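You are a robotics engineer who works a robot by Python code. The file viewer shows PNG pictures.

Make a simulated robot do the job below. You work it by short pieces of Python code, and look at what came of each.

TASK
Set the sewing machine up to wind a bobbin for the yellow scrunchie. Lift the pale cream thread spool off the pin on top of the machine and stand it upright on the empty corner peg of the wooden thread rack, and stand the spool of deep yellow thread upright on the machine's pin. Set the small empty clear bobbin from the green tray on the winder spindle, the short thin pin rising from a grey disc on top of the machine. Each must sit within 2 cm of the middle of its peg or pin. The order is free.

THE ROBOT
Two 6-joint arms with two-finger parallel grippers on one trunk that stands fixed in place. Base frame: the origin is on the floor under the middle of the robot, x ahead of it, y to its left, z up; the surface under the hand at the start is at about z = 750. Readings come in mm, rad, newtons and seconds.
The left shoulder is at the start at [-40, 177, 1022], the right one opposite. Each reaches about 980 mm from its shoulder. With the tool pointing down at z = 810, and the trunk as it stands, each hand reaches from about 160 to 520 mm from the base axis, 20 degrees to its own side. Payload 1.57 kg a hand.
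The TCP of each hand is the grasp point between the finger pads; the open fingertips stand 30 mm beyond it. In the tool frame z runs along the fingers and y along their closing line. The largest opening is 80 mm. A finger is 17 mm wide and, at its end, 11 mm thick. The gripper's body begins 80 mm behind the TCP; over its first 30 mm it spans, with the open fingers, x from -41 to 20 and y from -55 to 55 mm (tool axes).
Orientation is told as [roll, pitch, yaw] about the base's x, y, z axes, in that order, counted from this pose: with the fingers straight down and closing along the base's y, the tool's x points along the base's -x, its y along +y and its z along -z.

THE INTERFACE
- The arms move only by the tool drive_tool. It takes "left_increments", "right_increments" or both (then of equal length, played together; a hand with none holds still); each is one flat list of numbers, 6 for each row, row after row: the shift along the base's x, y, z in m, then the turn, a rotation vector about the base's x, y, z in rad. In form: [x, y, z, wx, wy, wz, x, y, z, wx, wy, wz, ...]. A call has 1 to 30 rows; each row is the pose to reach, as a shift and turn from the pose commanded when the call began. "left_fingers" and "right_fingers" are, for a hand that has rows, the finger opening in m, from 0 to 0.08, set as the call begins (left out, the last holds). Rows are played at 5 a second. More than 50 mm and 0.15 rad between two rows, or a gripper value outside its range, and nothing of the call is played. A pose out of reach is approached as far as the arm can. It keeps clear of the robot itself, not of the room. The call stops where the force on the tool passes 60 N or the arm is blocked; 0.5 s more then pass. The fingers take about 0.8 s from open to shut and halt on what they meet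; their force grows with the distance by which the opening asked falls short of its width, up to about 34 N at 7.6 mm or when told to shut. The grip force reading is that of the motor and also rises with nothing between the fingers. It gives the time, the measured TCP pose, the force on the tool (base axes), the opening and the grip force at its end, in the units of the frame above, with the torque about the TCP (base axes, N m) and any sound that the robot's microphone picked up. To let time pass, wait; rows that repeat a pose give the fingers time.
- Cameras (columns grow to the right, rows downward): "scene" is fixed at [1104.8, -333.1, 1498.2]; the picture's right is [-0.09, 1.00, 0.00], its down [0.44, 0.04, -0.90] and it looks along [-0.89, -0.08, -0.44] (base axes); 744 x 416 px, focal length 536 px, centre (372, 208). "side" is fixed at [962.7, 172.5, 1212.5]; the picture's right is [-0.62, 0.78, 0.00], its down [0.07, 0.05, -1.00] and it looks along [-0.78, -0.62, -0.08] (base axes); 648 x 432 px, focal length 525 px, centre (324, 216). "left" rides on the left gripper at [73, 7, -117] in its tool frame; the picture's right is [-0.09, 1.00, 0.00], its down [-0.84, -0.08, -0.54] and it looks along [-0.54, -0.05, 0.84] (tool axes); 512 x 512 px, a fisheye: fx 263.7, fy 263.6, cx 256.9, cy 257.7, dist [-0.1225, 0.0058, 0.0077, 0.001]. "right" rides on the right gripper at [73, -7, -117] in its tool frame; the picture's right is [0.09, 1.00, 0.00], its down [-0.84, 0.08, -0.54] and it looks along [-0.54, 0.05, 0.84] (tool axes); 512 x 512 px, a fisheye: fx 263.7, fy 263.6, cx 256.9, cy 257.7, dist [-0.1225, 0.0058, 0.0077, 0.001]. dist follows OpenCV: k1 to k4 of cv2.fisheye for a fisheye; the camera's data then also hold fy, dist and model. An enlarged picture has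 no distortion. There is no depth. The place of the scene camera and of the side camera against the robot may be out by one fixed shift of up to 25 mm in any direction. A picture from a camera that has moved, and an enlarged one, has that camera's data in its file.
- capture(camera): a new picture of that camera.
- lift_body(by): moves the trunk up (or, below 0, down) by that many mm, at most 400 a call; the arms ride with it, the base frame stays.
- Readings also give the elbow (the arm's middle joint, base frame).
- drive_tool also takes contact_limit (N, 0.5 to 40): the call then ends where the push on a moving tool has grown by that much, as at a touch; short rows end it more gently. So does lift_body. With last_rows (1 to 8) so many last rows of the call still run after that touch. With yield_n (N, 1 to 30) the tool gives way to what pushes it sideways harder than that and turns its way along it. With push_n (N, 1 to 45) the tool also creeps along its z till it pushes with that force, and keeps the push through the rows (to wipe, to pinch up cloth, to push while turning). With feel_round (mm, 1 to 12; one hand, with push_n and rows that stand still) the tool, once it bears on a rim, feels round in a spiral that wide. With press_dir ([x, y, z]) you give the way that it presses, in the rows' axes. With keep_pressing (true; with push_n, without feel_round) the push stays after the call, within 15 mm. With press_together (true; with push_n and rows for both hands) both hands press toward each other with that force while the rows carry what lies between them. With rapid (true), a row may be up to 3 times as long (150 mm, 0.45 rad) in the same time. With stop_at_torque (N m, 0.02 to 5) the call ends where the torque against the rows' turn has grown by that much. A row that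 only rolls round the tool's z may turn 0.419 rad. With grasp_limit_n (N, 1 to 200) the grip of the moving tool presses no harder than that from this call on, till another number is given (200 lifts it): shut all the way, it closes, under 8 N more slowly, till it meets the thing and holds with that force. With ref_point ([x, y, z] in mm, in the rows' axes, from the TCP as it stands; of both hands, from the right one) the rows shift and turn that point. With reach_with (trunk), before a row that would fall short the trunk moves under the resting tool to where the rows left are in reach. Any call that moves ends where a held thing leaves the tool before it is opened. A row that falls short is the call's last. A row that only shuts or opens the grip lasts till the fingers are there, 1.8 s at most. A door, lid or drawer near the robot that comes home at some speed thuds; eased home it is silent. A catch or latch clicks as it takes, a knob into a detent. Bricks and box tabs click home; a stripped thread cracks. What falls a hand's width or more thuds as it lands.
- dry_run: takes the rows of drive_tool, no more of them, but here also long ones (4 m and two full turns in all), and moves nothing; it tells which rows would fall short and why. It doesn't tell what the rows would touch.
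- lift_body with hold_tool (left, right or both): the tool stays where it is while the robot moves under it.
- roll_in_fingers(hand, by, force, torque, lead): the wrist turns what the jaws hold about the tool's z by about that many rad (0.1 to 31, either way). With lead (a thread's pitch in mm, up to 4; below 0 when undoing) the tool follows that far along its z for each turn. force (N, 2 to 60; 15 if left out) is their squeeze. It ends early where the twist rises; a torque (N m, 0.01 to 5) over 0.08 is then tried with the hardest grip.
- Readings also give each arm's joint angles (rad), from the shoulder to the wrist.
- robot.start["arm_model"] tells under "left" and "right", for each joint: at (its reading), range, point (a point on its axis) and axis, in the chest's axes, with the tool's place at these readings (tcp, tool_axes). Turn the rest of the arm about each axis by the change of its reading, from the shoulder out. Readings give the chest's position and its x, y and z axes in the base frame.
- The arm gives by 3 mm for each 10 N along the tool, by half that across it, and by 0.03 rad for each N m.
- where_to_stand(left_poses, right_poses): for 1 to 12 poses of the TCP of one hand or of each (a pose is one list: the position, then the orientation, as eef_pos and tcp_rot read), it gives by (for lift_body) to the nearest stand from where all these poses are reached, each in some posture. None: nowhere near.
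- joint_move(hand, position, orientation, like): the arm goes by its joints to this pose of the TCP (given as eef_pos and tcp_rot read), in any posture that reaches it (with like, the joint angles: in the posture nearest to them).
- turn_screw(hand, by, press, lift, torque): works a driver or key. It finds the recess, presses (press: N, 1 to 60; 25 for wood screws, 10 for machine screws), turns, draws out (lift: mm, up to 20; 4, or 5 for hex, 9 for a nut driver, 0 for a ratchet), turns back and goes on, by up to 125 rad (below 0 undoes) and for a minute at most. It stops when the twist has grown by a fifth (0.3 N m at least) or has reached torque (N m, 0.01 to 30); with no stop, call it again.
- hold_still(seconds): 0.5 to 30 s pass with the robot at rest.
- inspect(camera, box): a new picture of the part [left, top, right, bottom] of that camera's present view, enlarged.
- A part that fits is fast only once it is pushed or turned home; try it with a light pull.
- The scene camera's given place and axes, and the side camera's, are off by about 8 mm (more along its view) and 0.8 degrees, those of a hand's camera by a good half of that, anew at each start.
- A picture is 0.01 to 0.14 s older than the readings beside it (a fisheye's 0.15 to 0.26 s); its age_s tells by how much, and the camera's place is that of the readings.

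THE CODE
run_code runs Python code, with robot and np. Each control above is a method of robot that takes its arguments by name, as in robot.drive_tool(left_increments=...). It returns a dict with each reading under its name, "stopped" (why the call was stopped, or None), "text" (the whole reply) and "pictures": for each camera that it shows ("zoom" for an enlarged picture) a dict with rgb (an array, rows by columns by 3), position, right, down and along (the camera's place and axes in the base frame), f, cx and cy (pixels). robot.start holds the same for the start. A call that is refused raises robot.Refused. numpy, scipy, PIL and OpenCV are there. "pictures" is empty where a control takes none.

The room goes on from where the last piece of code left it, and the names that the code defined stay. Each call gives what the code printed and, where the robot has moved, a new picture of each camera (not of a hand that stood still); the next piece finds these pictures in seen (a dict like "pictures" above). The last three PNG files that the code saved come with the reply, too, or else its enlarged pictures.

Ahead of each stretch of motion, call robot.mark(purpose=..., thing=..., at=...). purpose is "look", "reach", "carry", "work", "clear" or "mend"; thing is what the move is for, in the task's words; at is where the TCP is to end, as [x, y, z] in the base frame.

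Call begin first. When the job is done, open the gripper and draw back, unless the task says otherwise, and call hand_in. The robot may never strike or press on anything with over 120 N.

Request:
begin()

```text
The code runs in /workdir/runs/start0.
time: 0.0
left_eef_pos: [281.2, -57.0, 1364.5]
left_tcp_rot: [0.0, -0.001, 0.0]
left_ft_force: [0.1, 0.0, -0.1]
left_wrist_torque: [0.0, 0.0, 0.0]
left_width: 80.1
left_grasp_force: 0.1
left_joint angles: [-0.74, 0.183, 0.0, 0.618, -0.077, 1.487, 0.742]
left_elbow: [43.0, 135.9, 1352.7]
right_eef_pos: [231.7, -342.3, 1370.2]
right_tcp_rot: [-0.001, 0.001, 0.001]
right_ft_force: [-0.1, -0.9, 0.3]
right_wrist_torque: [-0.01, -0.01, -0.03]
right_width: 80.2
right_grasp_force: 0.0
right_joint angles: [0.681, -0.079, 0.0, 0.649, 0.072, 1.484, -0.684]
right_elbow: [-20.1, -160.4, 1363.3]
trunk travel left (down, up): [-301.0, 26.0]
chest position: [-69.6, -1.2, 1024.7]
chest axes: [[0.9937, 0.0, -0.1124], [0.0, 1.0, 0.0], [0.1124, 0.0, 0.9937]]
at 0 s; pictures: scene, right, left, side
```

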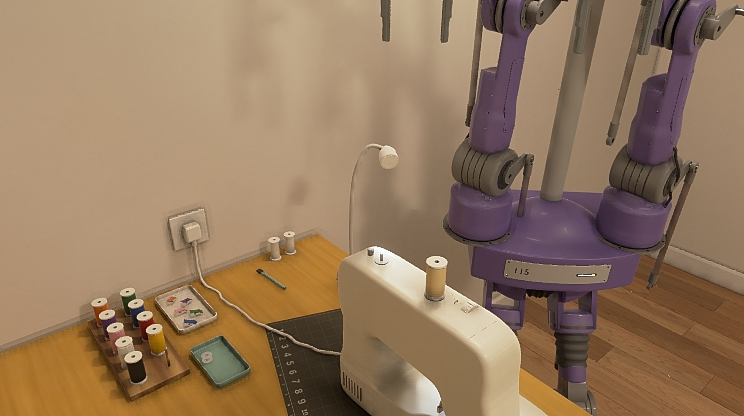

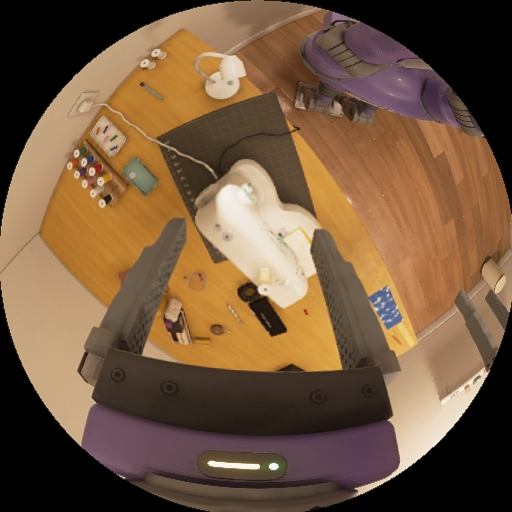

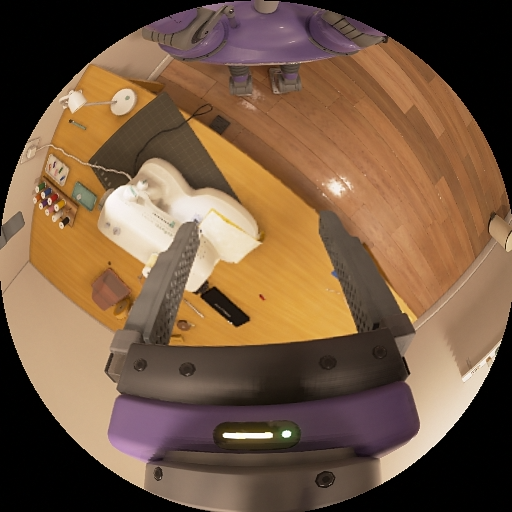

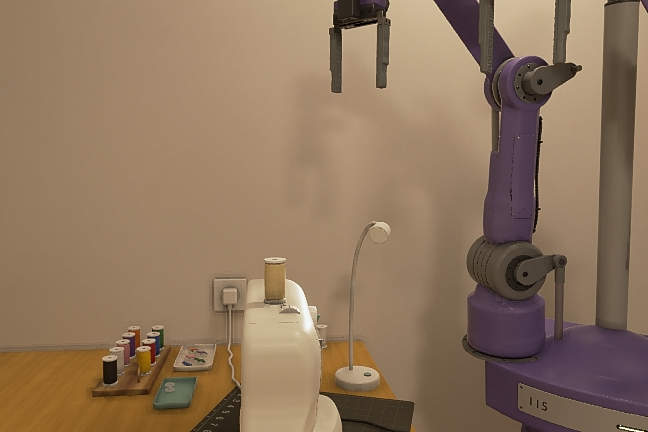

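```python
print(robot.start.keys())
for k,v in robot.start['pictures'].items():
    print(k,{a:b for a,b in v.items() if a!='rgb'})
print(robot.start['arm_model'])
from PIL import Image
Z={}
def zoom(name,cam,box):
    r=robot.inspect(camera=cam,box=box)
    p=r['pictures']['zoom']; Z[name]=p
    Image.fromarray(p['rgb']).save(name+'.png')
    print(name,p['rgb'].shape,{a:b for a,b in p.items() if a!='rgb'})
    return p
zoom('sc_rack','scene',[80,275,200,405])
zoom('sc_tray','scene',[170,320,270,400])
zoom('sc_top','scene',[350,230,490,330])
```

```text
dict_keys(['stopped', 'text', 'time', 'left_eef_pos', 'left_tcp_rot', 'left_ft_force', 'left_wrist_torque', 'left_width', 'left_grasp_force', 'left_joint angles', 'left_elbow', 'right_eef_pos', 'right_tcp_rot', 'right_ft_force', 'right_wrist_torque', 'right_width', 'right_grasp_force', 'right_joint angles', 'right_elbow', 'trunk travel left (down, up)', 'chest position', 'chest axes', 'pictures', 'arm_model'])
scene {'position': array([1104.8, -333.1, 1498.2]), 'right': array([-0.0896,  0.996 ,  0.    ]), 'down': array([ 0.4408,  0.0396, -0.8967]), 'along': array([-0.8931, -0.0803, -0.4426]), 'f': 535.5, 'cx': 372.0, 'cy': 208.0, 'age_s': 0.069}
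right {'position': array([ 158.3, -349.2, 1485.1]), 'right': array([-9.310e-02,  9.956e-01,  3.000e-04]), 'down': array([0.8366, 0.0781, 0.5423]), 'along': array([ 0.5399,  0.0507, -0.8401]), 'f': 263.7, 'cx': 256.9, 'cy': 257.7, 'fy': 263.6, 'dist': array([-0.1225,  0.0058,  0.0077,  0.001 ]), 'model': 'fisheye', 'age_s': 0.175}
left {'position': array([ 207.6,  -49.6, 1482.2]), 'right': array([9.100e-02, 9.958e-01, 1.000e-04]), 'down': array([ 0.8375, -0.0766,  0.5411]), 'along': array([ 0.5389, -0.0491, -0.841 ]), 'f': 263.7, 'cx': 256.9, 'cy': 257.7, 'fy': 263.6, 'dist': array([-0.1225,  0.0058,  0.0077,  0.001 ]), 'model': 'fisheye', 'age_s': 0.2}
side {'position': array([ 962.7,  172.5, 1212.5]), 'right': array([-0.6231,  0.7821,  0.    ]), 'down': array([ 0.066 ,  0.0526, -0.9964]), 'along': array([-0.7793, -0.6209, -0.0844]), 'f': 524.8, 'cx': 324.0, 'cy': 216.0, 'age_s': 0.06}
{'left': {'at': [-0.7395, 0.18239, 0.0, 0.61785, -0.07592, 1.48772, 0.74264], 'range': [[-2.25147, 2.25147], [-0.90757, 1.46608], [0.0, 0.0], [0.48869, 2.9147], [-2.86234, 2.86234], [-2.00713, 2.00713], [-3.00197, 3.00197]], 'point': [[30.0, 176.6, -161.9], [30.0, 176.6, 0.0], [43.8, 164.0, 101.3], [76.0, 134.6, 337.5], [211.6, 10.9, 595.7], [285.5, -56.5, 595.7], [292.8, -56.5, 531.2]], 'axis': [[0.0, 0.0, 1.0], [0.0, 0.0, 0.0], [0.0, 0.0, 0.0], [0.0, 0.0, 0.0], [-0.7388, 0.6739, 0.0], [0.6719, 0.7367, 0.0759], [-0.1123, 0.0, 0.9937]], 'slides': [False, False, False, False, False, False, False], 'tcp': [310.2, -56.5, 377.1], 'tool_axes': [[-0.9937, 0.0, -0.1123], [0.0, 1.0, 0.0], [0.1123, 0.0, -0.9937]]}, 'right': {'at': [0.68068, -0.07871, 0.0, 0.64961, 0.07121, 1.48318, -0.68399], 'range': [[-2.25147, 2.25147], [-0.90757, 1.46608], [0.0, 0.0], [0.48869, 2.9147], [-2.86234, 2.86234], [-2.00713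, 2.00713], [-3.00197, 3.00197]], 'point': [[30.0, -176.6, -161.9], [30.0, -176.6, 0.0], [23.7, -171.5, 102.6], [9.1, -159.6, 342.1], [158.0, -280.2, 594.4], [235.7, -343.1, 594.4], [243.0, -343.1, 529.8]], 'axis': [[0.0, 0.0, -1.0], [0.0, 0.0, 0.0], [0.0, 0.0, 0.0], [0.0, 0.0, 0.0], [0.7771, -0.6294, 0.0], [0.6278, 0.7751, 0.0712], [0.1126, 0.0, -0.9936]], 'slides': [False, False, False, False, False, False, False], 'tcp': [260.4, -343.1, 375.8], 'tool_axes': [[-0.9936, -0.0001, -0.1126], [-0.0001, 1.0, 0.0], [0.1126, 0.0, -0.9936]]}}
sc_rack (416, 744, 3) {'position': array([1104.8, -333.1, 1498.2]), 'right': array([-0.0896,  0.996 ,  0.    ]), 'down': array([ 0.4408,  0.0396, -0.8967]), 'along': array([-0.8931, -0.0803, -0.4426]), 'f': 1713.6, 'cx': 1114.4, 'cy': -214.4, 'age_s': 0.069}
sc_tray (416, 744, 3) {'position': array([1104.8, -333.1, 1498.2]), 'right': array([-0.0896,  0.996 ,  0.    ]), 'down': array([ 0.4408,  0.0396, -0.8967]), 'along': array([-0.8931, -0.0803, -0.4426]), 'f': 2784.6, 'cx': 1162.4, 'cy': -582.4, 'age_s': 0.069}
sc_top (416, 744, 3) {'position': array([1104.8, -333.1, 1498.2]), 'right': array([-0.0896,  0.996 ,  0.    ]), 'down': array([ 0.4408,  0.0396, -0.8967]), 'along': array([-0.8931, -0.0803, -0.4426]), 'f': 2227.7, 'cx': 172.3, 'cy': -91.5, 'age_s': 0.069}
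at 0 s; pictures: sc_rack.png, sc_tray.png, sc_top.png
```

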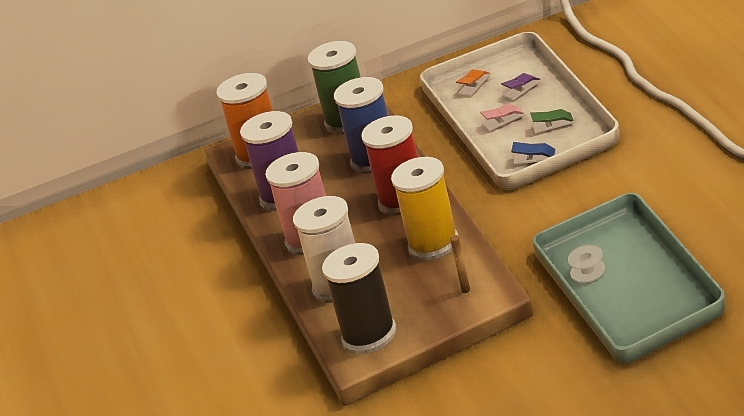

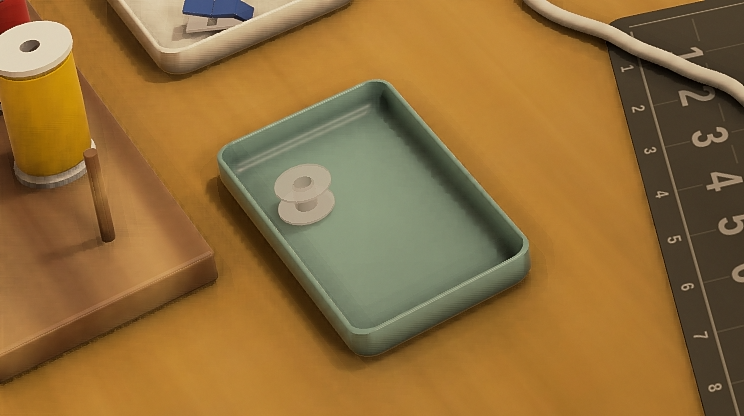

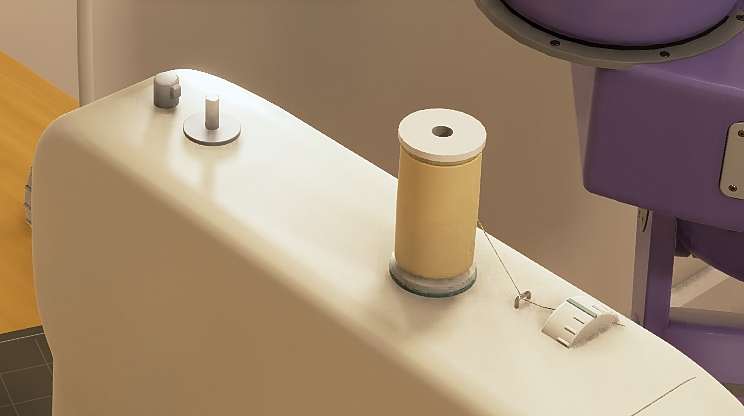

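```python
zoom('sd_rack','side',[80,315,225,415])
zoom('sd_top','side',[230,250,340,330])
zoom('r_rack','right',[55,125,165,225])
```

```text
sd_rack (432, 648, 3) {'position': array([ 962.7,  172.5, 1212.5]), 'right': array([-0.6231,  0.7821,  0.    ]), 'down': array([ 0.066 ,  0.0526, -0.9964]), 'along': array([-0.7793, -0.6209, -0.0844]), 'f': 2267.3, 'cx': 1064.9, 'cy': -427.7, 'age_s': 0.06}
sd_top (432, 648, 3) {'position': array([ 962.7,  172.5, 1212.5]), 'right': array([-0.6231,  0.7821,  0.    ]), 'down': array([ 0.066 ,  0.0526, -0.9964]), 'along': array([-0.7793, -0.6209, -0.0844]), 'f': 2834.1, 'cx': 534.6, 'cy': -183.6, 'age_s': 0.06}
r_rack (512, 512, 3) {'position': array([ 158.3, -349.2, 1485.1]), 'right': array([-9.310e-02,  9.956e-01,  3.000e-04]), 'down': array([0.8366, 0.0781, 0.5423]), 'along': array([ 0.5399,  0.0507, -0.8401]), 'f': 496.6, 'cx': 696.8, 'cy': 517.8, 'age_s': 0.175}
at 0 s; pictures: sd_rack.png, sd_top.png, r_rack.png
```

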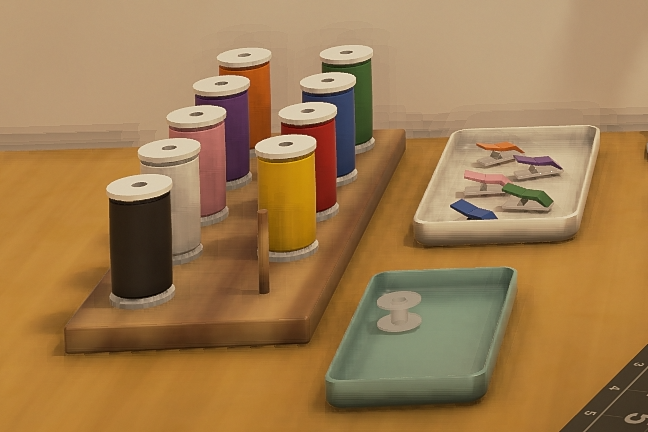

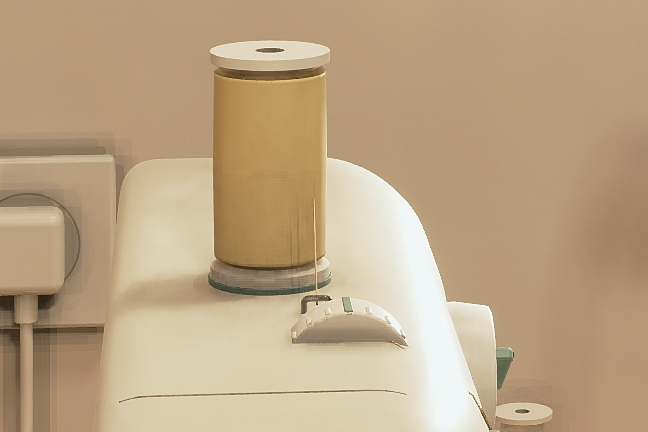

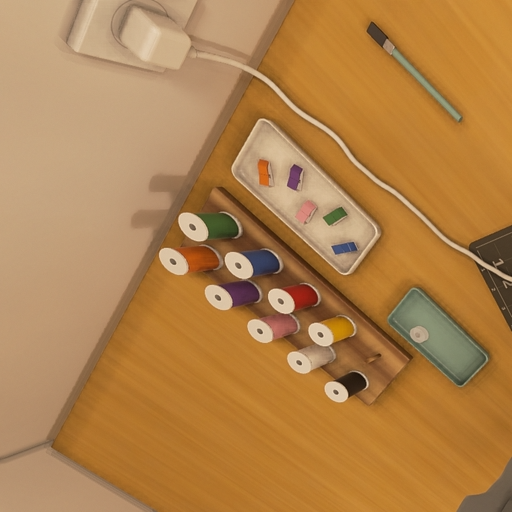

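```python
zoom('r_top','right',[190,190,310,310])
zoom('l_top','left',[90,170,210,290])
zoom('l_rack','left',[20,150,110,240])
```

```text
r_top (512, 512, 3) {'position': array([ 158.3, -349.2, 1485.1]), 'right': array([-9.310e-02,  9.956e-01,  3.000e-04]), 'down': array([0.8366, 0.0781, 0.5423]), 'along': array([ 0.5399,  0.0507, -0.8401]), 'f': 1062.3, 'cx': 287.0, 'cy': 290.6, 'age_s': 0.175}
l_top (512, 512, 3) {'position': array([ 207.6,  -49.6, 1482.2]), 'right': array([9.100e-02, 9.958e-01, 1.000e-04]), 'down': array([ 0.8375, -0.0766,  0.5411]), 'along': array([ 0.5389, -0.0491, -0.841 ]), 'f': 760.5, 'cx': 649.6, 'cy': 367.9, 'age_s': 0.2}
l_rack (512, 512, 3) {'position': array([ 207.6,  -49.6, 1482.2]), 'right': array([9.100e-02, 9.958e-01, 1.000e-04]), 'down': array([ 0.8375, -0.0766,  0.5411]), 'along': array([ 0.5389, -0.0491, -0.841 ]), 'f': 247.8, 'cx': 531.4, 'cy': 531.4, 'age_s': 0.2}
at 0 s; pictures: r_top.png, l_top.png, l_rack.png
```

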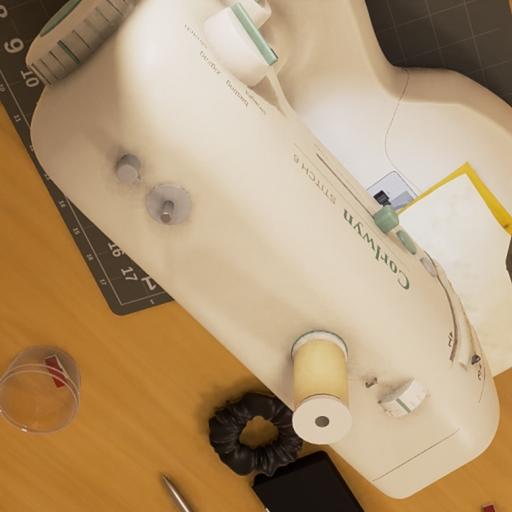

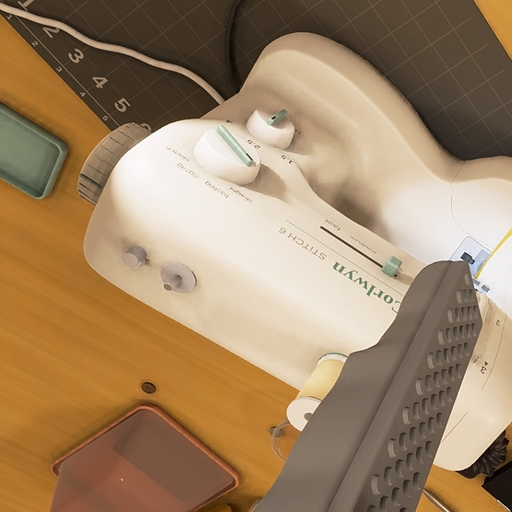

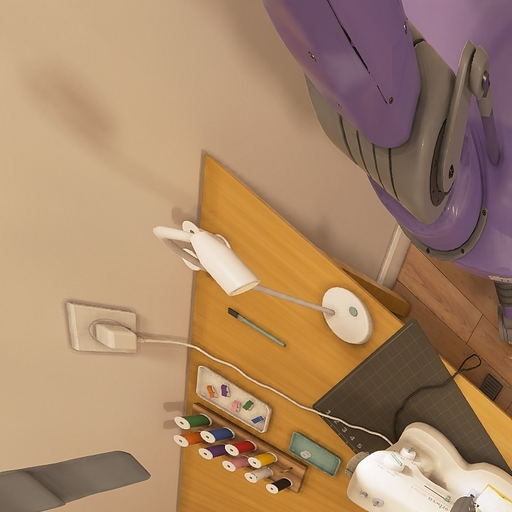

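```python
import cv2
def ray(p,u,v):
    if p.get('model')=='fisheye':
        K=np.array([[p['f'],0,p['cx']],[0,p['fy'],p['cy']],[0,0,1.]])
        x,y=cv2.fisheye.undistortPoints(np.array([[[u,v]]],float),K,np.array(p['dist'],float))[0,0]
    else:
        x=(u-p['cx'])/p['f']; y=(v-p['cy'])/p['f']
    d=x*np.array(p['right'])+y*np.array(p['down'])+np.array(p['along'])
    return np.array(p['position'],float), d/np.linalg.norm(d)
def proj(p,X):
    d=np.array(X,float)-p['position']
    c=np.array([d@p['right'],d@p['down'],d@p['along']])
    if p.get('model')=='fisheye':
        r=np.hypot(c[0],c[1]); th=np.arctan2(r,c[2]); k=p['dist']
        td=th*(1+k[0]*th**2+k[1]*th**4+k[2]*th**6+k[3]*th**8)
        return np.array([p['cx']+p['f']*td*c[0]/r,p['cy']+p['fy']*td*c[1]/r])
    return np.array([p['cx']+p['f']*c[0]/c[2],p['cy']+p['f']*c[1]/c[2]])
def tri(obs):
    A=np.zeros((3,3));b=np.zeros(3);R=[]
    for p,u,v in obs:
        if isinstance(p,str): p=Z[p]
        o,d=ray(p,u,v); M=np.eye(3)-np.outer(d,d); A+=M;b+=M@o;R.append((o,M))
    X=np.linalg.solve(A,b)
    return X,[round(float(np.linalg.norm(M@(X-o))),1) for o,M in R]
def atz(p,u,v,z):
    if isinstance(p,str): p=Z[p]
    o,d=ray(p,u,v); return o+d*(z-o[2])/d[2]
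np.set_printoptions(precision=1,suppress=True)
OBS={
'cream_top':[('sc_top',442,131),('sd_top',270,50),('r_top',322,421.5)],
'spindle_top':[('sc_top',212,97),('r_top',166,218),('l_top',167,287)],
'stop_top':[('sc_top',166,77),('r_top',126,174),('l_top',129,259)],
'yellow_top':[('sc_rack',417.5,172),('sd_rack',285,144),('r_rack',320,335)],
'black_top':[('sc_rack',350,260.5),('sd_rack',139.5,185),('r_rack',337,392)],
'green_top':[('sc_rack',332,54),('sd_rack',346.5,51.5),('r_rack',192,226.5)],
'orange_top':[('sc_rack',242,86.5),('sd_rack',244,55),('r_rack',174,261)],
'red_top':[('sc_rack',387,130.5),('sd_rack',308,110),('r_rack',280.5,300.5)],
'white_top':[('sc_rack',320,213),('sd_rack',169.5,148),('r_rack',299,362)],
'peg_top':[('sc_tray',91,153),('sd_rack',263,211),('r_rack',368,361)],
'peg_base':[('sc_tray',108,238),('sd_rack',264.5,291),('r_rack',379,356)],
'bob_top':[('sc_tray',302.5,183),('sd_rack',398.5,299),('r_rack',418,335)],
}
for k,o in OBS.items():
    print(k,*tri(o), '| fixed only', tri(o[:2])[0])
zoom('r_rack2','right',[85,160,155,210])
zoom('r_top2','right',[205,215,245,255])
zoom('sd_top2','side',[240,255,310,325])
```

```text
cream_top [ 472.  -301.3 1102.5] [3.6, 4.4, 2.9] | fixed only [ 468.3 -301.3 1100.5]
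spindle_top [ 393.4 -377.8 1061.7] [7.1, 4.9, 10.7] | fixed only [ 393.  -381.9 1067.8]
stop_top [ 374.7 -396.5 1057.8] [7.6, 5.0, 11.3] | fixed only [ 374.5 -400.6 1064.4]
yellow_top [ 345.6 -809.1  841.3] [9.1, 5.6, 4.9] | fixed only [ 336.9 -820.   836.4]
black_top [ 420.1 -812.   840.2] [9.4, 5.0, 6.0] | fixed only [ 412.4 -823.5  835.6]
green_top [ 238.2 -916.4  842.1] [10.0, 5.3, 6.2] | fixed only [ 228.  -929.3  837.7]
orange_top [ 277.1 -955.   841.6] [10.6, 5.3, 7.4] | fixed only [ 267.8 -968.5  837.8]
red_top [ 309.2 -845.2  841.1] [9.2, 5.1, 5.7] | fixed only [ 300.4 -856.5  836.7]
white_top [ 383.8 -848.7  840.2] [9.0, 5.0, 5.7] | fixed only [ 376.2 -859.8  836. ]
peg_top [ 380.4 -771.8  824.7] [9.8, 4.9, 7.8] | fixed only [ 373.  -783.2  820.7]
peg_base [ 381.9 -773.3  787.5] [8.5, 5.5, 4.0] | fixed only [ 373.1 -783.8  781.2]
bob_top [ 348.5 -714.1  788. ] [8.5, 5.5, 4.4] | fixed only [ 340.  -723.6  782.2]
r_rack2 (512, 512, 3) {'position': array([ 158.3, -349.2, 1485.1]), 'right': array([-0.1,  1. ,  0. ]), 'down': array([0.8, 0.1, 0.5]), 'along': array([ 0.5,  0.1, -0.8]), 'f': 1039.2, 'cx': 951.1, 'cy': 629.1, 'age_s': 0.175}
r_top2 (512, 512, 3) {'position': array([ 158.3, -349.2, 1485.1]), 'right': array([-0.1,  1. ,  0. ]), 'down': array([0.8, 0.1, 0.5]), 'along': array([ 0.5,  0.1, -0.8]), 'f': 1910.0, 'cx': 493.0, 'cy': 425.1, 'age_s': 0.175}
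sd_top2 (432, 648, 3) {'position': array([ 962.7,  172.5, 1212.5]), 'right': array([-0.6,  0.8,  0. ]), 'down': array([ 0.1,  0.1, -1. ]), 'along': array([-0.8, -0.6, -0.1]), 'f': 3239.0, 'cx': 626.4, 'cy': -240.7, 'age_s': 0.06}
at 0 s; pictures: r_rack2.png, r_top2.png, sd_top2.png
```

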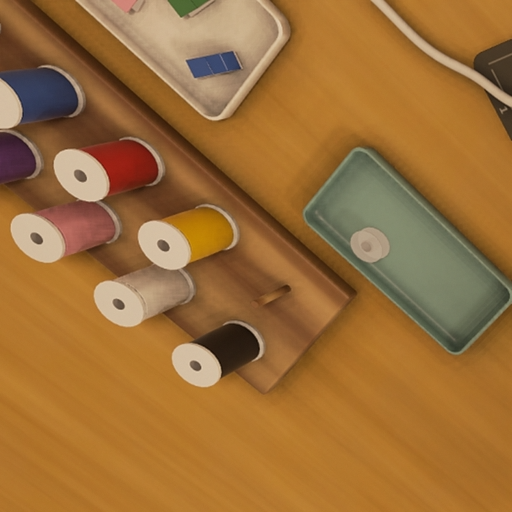

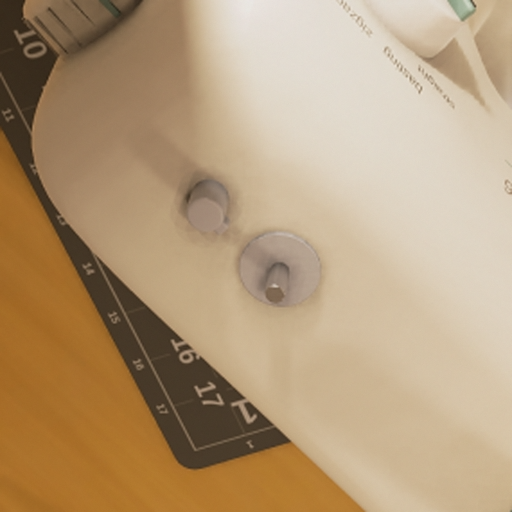

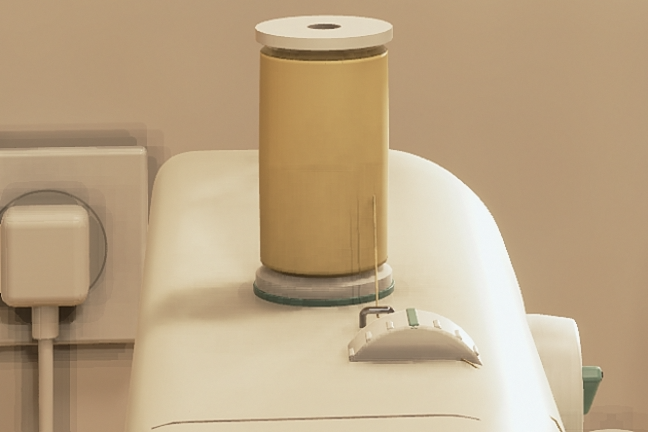

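```python
np.set_printoptions(precision=3,suppress=True)
S=robot.start['pictures']
print('lamp head',tri([(S['scene'],388,157),(S['side'],379,232),(S['right'],232,68)]))
print('lamp base',tri([(S['side'],357,376),(S['right'],222,84),(S['left'],123,101)]))
for name,p in [('peg',[380,-772,835]),('yel',[345,-809,835]),('bob',[348,-714,805]),('pin',[472,-301,1100]),('pinup',[472,-301,1170]),('spin',[393,-378,1080])]:
    for yaw in (-0.8,0,0.77):
        r=robot.where_to_stand(right_poses=[p+[0,0,yaw]])
        print(name,yaw,r['text'][:300])
zoom('sc_lamp','scene',[320,120,430,260])
zoom('sd_lamp','side',[320,205,410,400])
zoom('sc_fing','scene',[365,0,465,56])
```

```text
lamp head (array([  79.534, -391.983, 1099.179]), [8.0, 7.1, 2.8])
lamp base (array([  71.005, -446.134,  776.328]), [3.3, 4.8, 7.3])
peg -0.8 by: None
peg 0 by: None
peg 0.77 by: None
yel -0.8 by: None
yel 0 by: None
yel 0.77 by: None
bob -0.8 by: 0.0
bob 0 by: 0.0
bob 0.77 by: 0.0
pin -0.8 by: 0.0
pin 0 by: 0.0
pin 0.77 by: 0.0
pinup -0.8 by: 0.0
pinup 0 by: 0.0
pinup 0.77 by: 0.0
spin -0.8 by: 0.0
spin 0 by: 0.0
spin 0.77 by: 0.0
sc_lamp (416, 744, 3) {'position': array([1104.8, -333.1, 1498.2]), 'right': array([-0.09 ,  0.996,  0.   ]), 'down': array([ 0.441,  0.04 , -0.897]), 'along': array([-0.893, -0.08 , -0.443]), 'f': 1591.2, 'cx': 363.1, 'cy': 261.5, 'age_s': 0.069}
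sd_lamp (432, 648, 3) {'position': array([ 962.7,  172.5, 1212.5]), 'right': array([-0.623,  0.782,  0.   ]), 'down': array([ 0.066,  0.053, -0.996]), 'along': array([-0.779, -0.621, -0.084]), 'f': 1162.7, 'cx': 233.2, 'cy': 24.4, 'age_s': 0.06}
sc_fing (416, 744, 3) {'position': array([1104.8, -333.1, 1498.2]), 'right': array([-0.09 ,  0.996,  0.   ]), 'down': array([ 0.441,  0.04 , -0.897]), 'along': array([-0.893, -0.08 , -0.443]), 'f': 3978.0, 'cx': 52.6, 'cy': 1545.1, 'age_s': 0.069}
at 0 s; pictures: scene, side, sc_lamp.png, sd_lamp.png, sc_fing.png
```

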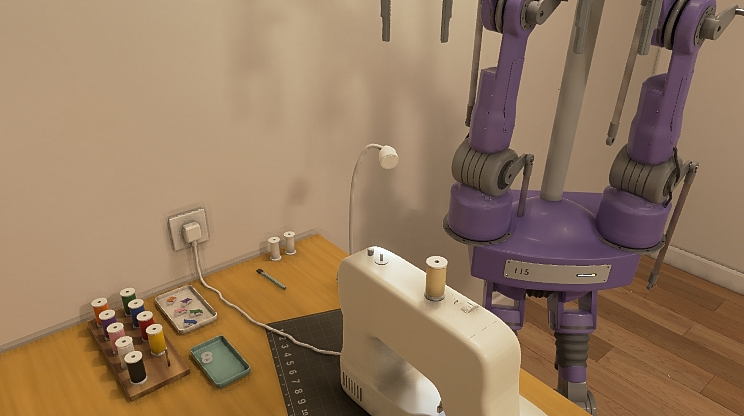

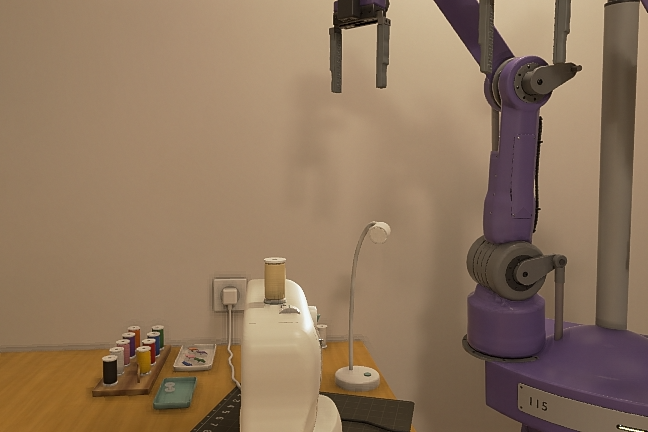

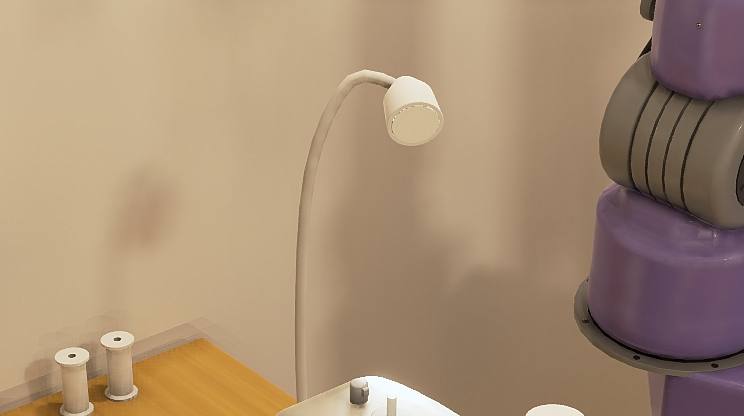

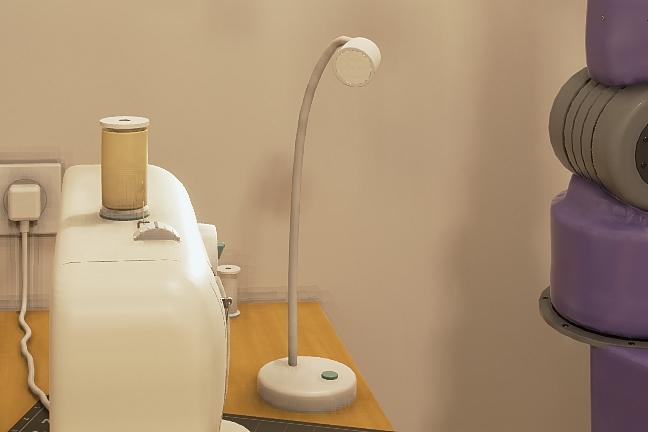

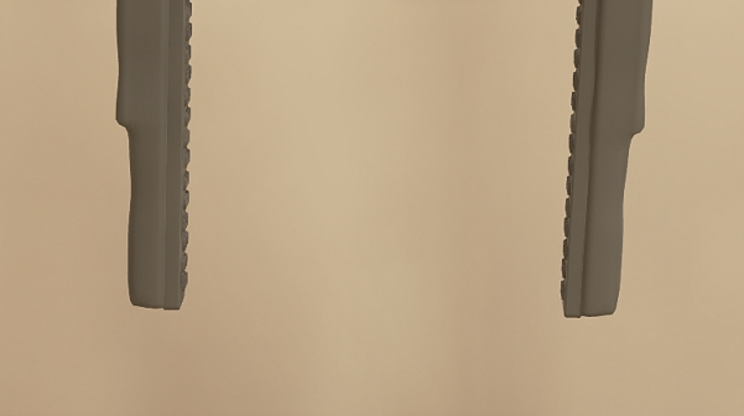

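```python
zoom('sd_fing','side',[315,10,405,100])
zoom('sd_arm','side',[430,0,648,300])
zoom('sc_arm','scene',[420,0,744,260])
```

```text
sd_fing (432, 648, 3) {'position': array([ 962.7,  172.5, 1212.5]), 'right': array([-0.623,  0.782,  0.   ]), 'down': array([ 0.066,  0.053, -0.996]), 'along': array([-0.779, -0.621, -0.084]), 'f': 2519.2, 'cx': 151.2, 'cy': 988.8, 'age_s': 0.06}
sd_arm (432, 648, 3) {'position': array([ 962.7,  172.5, 1212.5]), 'right': array([-0.623,  0.782,  0.   ]), 'down': array([ 0.066,  0.053, -0.996]), 'along': array([-0.779, -0.621, -0.084]), 'f': 755.8, 'cx': 181.4, 'cy': 311.0, 'age_s': 0.06}
sc_arm (416, 744, 3) {'position': array([1104.8, -333.1, 1498.2]), 'right': array([-0.09 ,  0.996,  0.   ]), 'down': array([ 0.441,  0.04 , -0.897]), 'along': array([-0.893, -0.08 , -0.443]), 'f': 856.8, 'cx': 148.8, 'cy': 332.8, 'age_s': 0.069}
at 0 s; pictures: sd_fing.png, sd_arm.png, sc_arm.png
```

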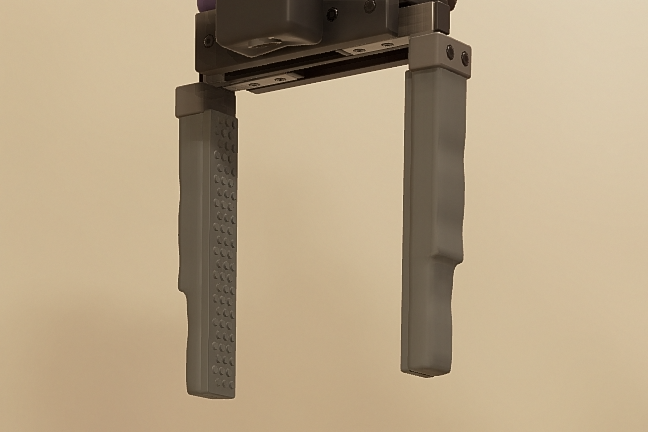

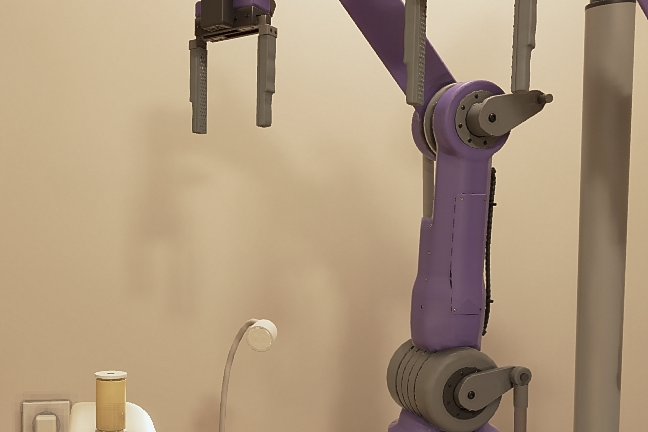

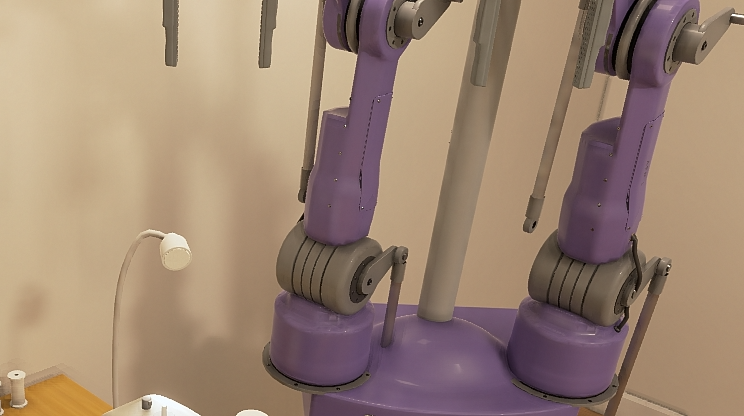

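```python
zoom('r_lamp','right',[180,35,260,115])
zoom('l_lamp','left',[50,70,145,130])
zoom('r_fing','right',[140,190,360,380])
```

```text
r_lamp (512, 512, 3) {'position': array([ 158.3, -349.2, 1485.1]), 'right': array([-0.093,  0.996,  0.   ]), 'down': array([0.837, 0.078, 0.542]), 'along': array([ 0.54 ,  0.051, -0.84 ]), 'f': 602.8, 'cx': 404.2, 'cy': 892.2, 'age_s': 0.175}
l_lamp (512, 512, 3) {'position': array([ 207.6,  -49.6, 1482.2]), 'right': array([0.091, 0.996, 0.   ]), 'down': array([ 0.838, -0.077,  0.541]), 'along': array([ 0.539, -0.049, -0.841]), 'f': 318.0, 'cx': 681.8, 'cy': 681.8, 'age_s': 0.2}
r_fing (512, 512, 3) {'position': array([ 158.3, -349.2, 1485.1]), 'right': array([-0.093,  0.996,  0.   ]), 'down': array([0.837, 0.078, 0.542]), 'along': array([ 0.54 ,  0.051, -0.84 ]), 'f': 495.0, 'cx': 275.5, 'cy': 184.4, 'age_s': 0.175}
at 0 s; pictures: r_lamp.png, l_lamp.png, r_fing.png
```

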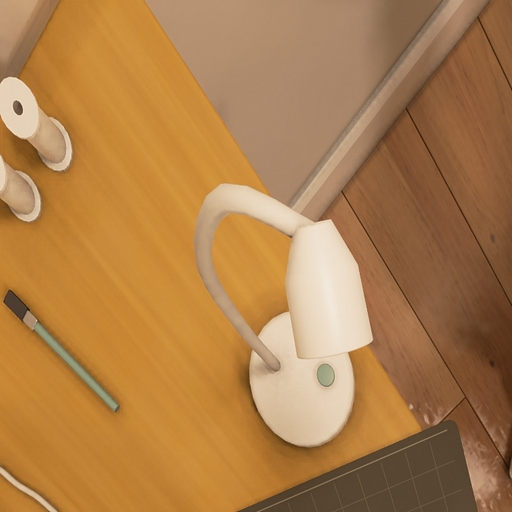

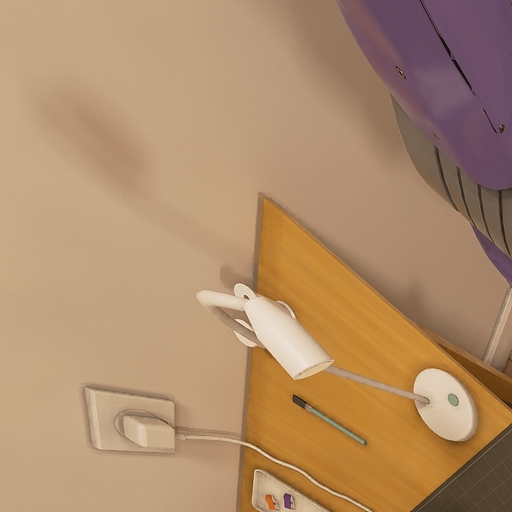

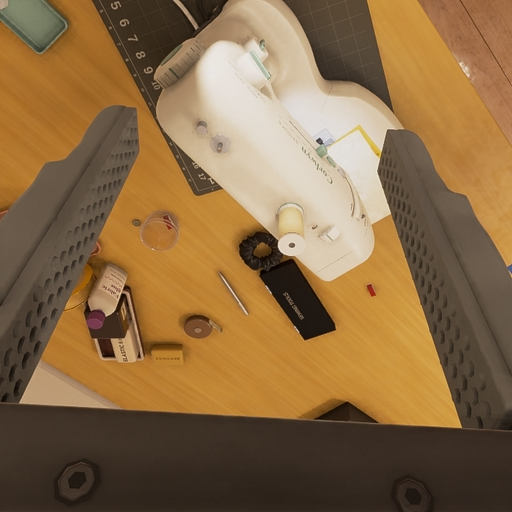

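```python
from scipy.spatial.transform import Rotation as Rot
from scipy.optimize import least_squares
CAMOF={}
def camof(n):
    return {'sc':'scene','sd':'side','r':'right','l':'left'}[n.split('_')[0]]
def corr(p,c):
    R=np.array([p['right'],p['down'],p['along']],float).T
    U,_,Vt=np.linalg.svd(R); R=U@Vt
    R2=R@Rot.from_rotvec(c[3:]).as_matrix()
    q={k:v for k,v in p.items()}
    q['position']=np.array(p['position'])+R@c[:3]; q['right'],q['down'],q['along']=R2.T
    return q
CAMS=['scene','side','right','left']
OBS['spindle_top']=[('sc_top',212,97),('r_top2',274,293),('l_top',167,287)]
OBS['spindle_base']=[('sc_top',212.5,127),('r_top2',279.5,269),('l_top',178.5,276)]
OBS['stop_top']=[('sc_top',166,77),('r_top2',205,213)]
OBS['yellow_top']=[('sc_rack',417.5,172),('sd_rack',285,144),('r_rack2',163,245),('l_rack',256,463)]
OBS['black_top']=[('sc_rack',350,260.5),('sd_rack',139.5,185),('r_rack2',195.5,365.5),('l_rack',272.5,488)]
OBS['red_top']=[('sc_rack',387,130.5),('sd_rack',308,110),('r_rack2',80,176),('l_rack',232,450)]
OBS['white_top']=[('sc_rack',320,213),('sd_rack',169.5,148),('r_rack2',119,304),('l_rack',251,477)]
OBS['green_top']=[('sc_rack',332,54),('sd_rack',346.5,51.5),('r_rack',192,226.5),('l_rack',183,423)]
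OBS['peg_top']=[('sc_tray',91,153),('sd_rack',263,211),('r_rack2',257,302)]
OBS['peg_base']=[('sc_tray',108,238),('sd_rack',264.5,291),('r_rack2',287,290)]
OBS['bob_top']=[('sc_tray',302.5,183),('sd_rack',398.5,299),('r_rack2',366.5,245.5)]
OBS['lamp_btn']=[('sd_lamp',329.5,375),('r_lamp',326,374.5),('l_lamp',453.5,399.5)]
OBS['lamp_neck0']=[('sd_lamp',292.5,364),('r_lamp',275,366),('l_lamp',426,401.5)]
OBS['lamp_face']=[('sc_lamp',416,124),('sd_lamp',353,67),('l_lamp',314,369)]
OBS['wsp1']=[('sc_lamp',117,339),('r_lamp',18,107.5),('sd_lamp',228,269)]
OBS['mat_corner']=[('sd_lamp',0,0)]; del OBS['mat_corner']
OBS['pen_tip']=[('r_lamp',116,408),('l_lamp',365,443),('r_rack',460,120)]
KNOWN={ # fingertips, inner face middle, right hand at the start
'tipL':([231.7,-382.4,1340.2],[('sc_fing',183,303),('sd_fing',221,397)]),
'tipR':([231.7,-302.2,1340.2],[('sc_fing',563,311),('sd_fing',411,374)]),
}
CAL={c:np.zeros(6) for c in CAMS}; PTS={}
def bundle(OBS,KNOWN,extra=None,verbose=True):
    names=list(OBS)
    X0=[PTS[n] if n in PTS else tri(OBS[n])[0] for n in names]
    x0=np.concatenate([np.concatenate([CAL[c] for c in CAMS]),np.zeros(3)]+X0)
    def res(x,show=False):
        cal={c:x[6*i:6*i+6] for i,c in enumerate(CAMS)}; sh=x[24:27]
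        P={n:x[27+3*i:30+3*i] for i,n in enumerate(names)}
        cache={}
        def pic(n):
            if n not in cache: cache[n]=corr(Z[n],cal[camof(n)])
            return cache[n]
        r=[]
        def add(nm,X,obs,extra_mm):
            out=[]
            for n,u,v in obs:
                p=pic(n); e=proj(p,X)-[u,v]; d=np.linalg.norm(X-p['position'])
                base=530 if camof(n) in('scene','side') else 264
                s=np.sqrt(0.8**2+(0.15*p['f']/base)**2+(extra_mm*p['f']/d)**2)
                r.extend(e/s); out.append((n,np.round(e,1).tolist()))
            if show: print(nm,np.round(X,1),out)
        for n in names: add(n,P[n],OBS[n],0.2)
        for n,(X,o) in KNOWN.items(): add(n,np.array(X),o,0.8)
        for c in CAMS:
            if c in('scene','side'):
                R=np.array([S[c]['right'],S[c]['down'],S[c]['along']]).T
                r.extend((cal[c][:3]-R.T@sh)/np.array([4,4,8])); r.extend(cal[c][3:]/0.009)
            else:
                r.extend(cal[c][:3]/np.array([2.5,2.5,4])); r.extend(cal[c][3:]/0.005)
        r.extend(sh/12)
        if extra: r.extend(extra(P))
        return np.array(r)
    s=least_squares(res,x0,x_scale=np.concatenate([np.tile([1,1,1,.002,.002,.002],4),np.ones(len(x0)-24)]),loss='soft_l1',f_scale=2)
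    x=s.x
    for i,c in enumerate(CAMS): CAL[c]=x[6*i:6*i+6]
    for i,n in enumerate(names): PTS[n]=x[27+3*i:30+3*i]
    cov=np.linalg.inv(s.jac.T@s.jac); sd=np.sqrt(np.diag(cov))
    if verbose:
        res(x,True); print('cost',s.cost,'shift',x[24:27])
        for i,c in enumerate(CAMS): print(c,CAL[c][:3],CAL[c][3:]*1000,'sd',sd[6*i:6*i+3],sd[6*i+3:6*i+6]*1000)
    return {n:sd[27+3*i:30+3*i] for i,n in enumerate(names)}
def extra(P):
    r=[]
    tops=[P[n][2] for n in P if n.endswith('_top') and n.split('_')[0] in('yellow','black','green','orange','red','white','pink','blue','purple')]
    r+= [(t-np.mean(tops))/0.3 for t in tops]
    r+= list((P['peg_top'][:2]-P['peg_base'][:2])/0.2)
    r+= list((P['spindle_top'][:2]-P['spindle_base'][:2])/0.2)
    return r
sd=bundle(OBS,KNOWN,extra)
print({k:np.round(v,1) for k,v in sd.items()})
```

```text
cream_top [ 480.5 -297.7 1089.8] [('sc_top', [0.3, -0.1]), ('sd_top', [-0.4, -0.1]), ('r_top', [-0.0, -0.3])]
spindle_top [ 399.  -379.6 1048.4] [('sc_top', [0.1, -0.3]), ('r_top2', [0.7, 0.2]), ('l_top', [0.1, -0.7])]
stop_top [ 379.6 -398.6 1044.3] [('sc_top', [0.3, 0.0]), ('r_top2', [-0.3, 0.0])]
yellow_top [ 345.9 -813.9  822.8] [('sc_rack', [-0.4, 0.5]), ('sd_rack', [0.6, -0.3]), ('r_rack2', [0.3, 0.3]), ('l_rack', [-0.9, -0.5])]
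black_top [ 421.8 -816.6  822.8] [('sc_rack', [0.2, 0.5]), ('sd_rack', [0.0, -0.7]), ('r_rack2', [-0.1, -0.2]), ('l_rack', [0.0, 0.6])]
green_top [ 236.1 -923.8  822.8] [('sc_rack', [-0.4, -0.5]), ('sd_rack', [0.1, 0.4]), ('r_rack', [0.4, 0.0]), ('l_rack', [-0.0, -0.1])]
orange_top [ 276.  -962.5  822.8] [('sc_rack', [0.0, 0.3]), ('sd_rack', [0.4, 0.1]), ('r_rack', [-0.5, 0.4])]
red_top [ 309.4 -850.5  822.9] [('sc_rack', [-0.3, -0.4]), ('sd_rack', [-0.4, 0.4]), ('r_rack2', [0.4, -0.5]), ('l_rack', [0.4, 0.0])]
white_top [ 385.4 -853.1  822.7] [('sc_rack', [0.2, -0.2]), ('sd_rack', [-0.3, -0.4]), ('r_rack2', [-0.1, -0.2]), ('l_rack', [0.7, 0.6])]
peg_top [ 382.4 -776.9  807.5] [('sc_tray', [-0.1, 0.5]), ('sd_rack', [-0.2, 0.6]), ('r_rack2', [-1.8, 2.1])]
peg_base [ 382.6 -776.9  768.7] [('sc_tray', [0.9, -0.8]), ('sd_rack', [-0.2, -0.1]), ('r_rack2', [0.6, -1.6])]
bob_top [ 349.1 -717.7  769.2] [('sc_tray', [-0.3, -0.3]), ('sd_rack', [0.6, 0.5]), ('r_rack2', [-0.3, 0.6])]
spindle_base [ 399.  -379.5 1034.9] [('sc_top', [-0.7, 0.4]), ('r_top2', [0.4, -0.3]), ('l_top', [-0.5, 0.9])]
lamp_btn [  62.4 -425.9  775.4] [('sd_lamp', [0.0, 0.1]), ('r_lamp', [0.0, 0.2]), ('l_lamp', [-0.2, -0.3])]
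lamp_neck0 [  60.5 -471.7  774.9] [('sd_lamp', [-0.8, -0.3]), ('r_lamp', [0.1, -0.1]), ('l_lamp', [1.0, -0.5])]
lamp_face [  91.2 -386.4 1078.4] [('sc_lamp', [0.0, 0.1]), ('sd_lamp', [0.2, 0.1]), ('l_lamp', [-0.2, 0.1])]
wsp1 [ -61.9 -649.4  808.2] [('sc_lamp', [0.0, 0.4]), ('r_lamp', [0.0, -0.1]), ('sd_lamp', [-0.0, -0.4])]
pen_tip [ 103.5 -624.5  760. ] [('r_lamp', [0.3, 0.5]), ('l_lamp', [-0.0, 0.2]), ('r_rack', [-0.3, -0.7])]
tipL [ 231.7 -382.4 1340.2] [('sc_fing', [1.2, 0.5]), ('sd_fing', [0.9, -1.5])]
tipR [ 231.7 -302.2 1340.2] [('sc_fing', [-1.2, -0.7]), ('sd_fing', [-0.1, 0.9])]
cost 20.439927292978457 shift [ 8.144  0.37  -9.734]
scene [ 2.514 14.05   1.653] [-7.302 -0.82  -3.175] sd [3.24  3.135 5.203] [3.086 3.596 2.811]
side [-7.899  9.204 -3.771] [ 0.035  5.802 -6.205] sd [3.149 2.619 5.356] [2.554 3.376 3.12 ]
right [ 4.93  -1.88  -2.468] [ 3.31  -1.459 -2.426] sd [1.151 1.766 2.185] [3.449 3.079 2.981]
left [-1.293  1.878 -5.945] [-2.653  1.39  -0.743] sd [1.826 1.683 2.503] [3.314 2.877 2.984]
{'cream_top': array([2. , 1.2, 1.8]), 'spindle_top': array([1.8, 1.2, 2. ]), 'stop_top': array([1.8, 1.2, 2. ]), 'yellow_top': array([2.6, 3.4, 3.6]), 'black_top': array([2.7, 3.5, 3.6]), 'green_top': array([2.9, 4.1, 3.7]), 'orange_top': array([2.9, 4.4, 3.7]), 'red_top': array([2.7, 3.7, 3.6]), 'white_top': array([2.7, 3.7, 3.7]), 'peg_top': array([2.7, 3.3, 3.7]), 'peg_base': array([2.7, 3.3, 3.9]), 'bob_top': array([2.6, 3. , 3.8]), 'spindle_base': array([1.8, 1.2, 2.1]), 'lamp_btn': array([2.6, 2. , 3.7]), 'lamp_neck0': array([2.7, 2.1, 3.7]), 'lamp_face': array([2.2, 1.3, 1.8]), 'wsp1': array([3.4, 3. , 3.7]), 'pen_tip': array([2.7, 3.3, 5.8])}
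at 0 s; pictures: none, as the robot has not moved
```

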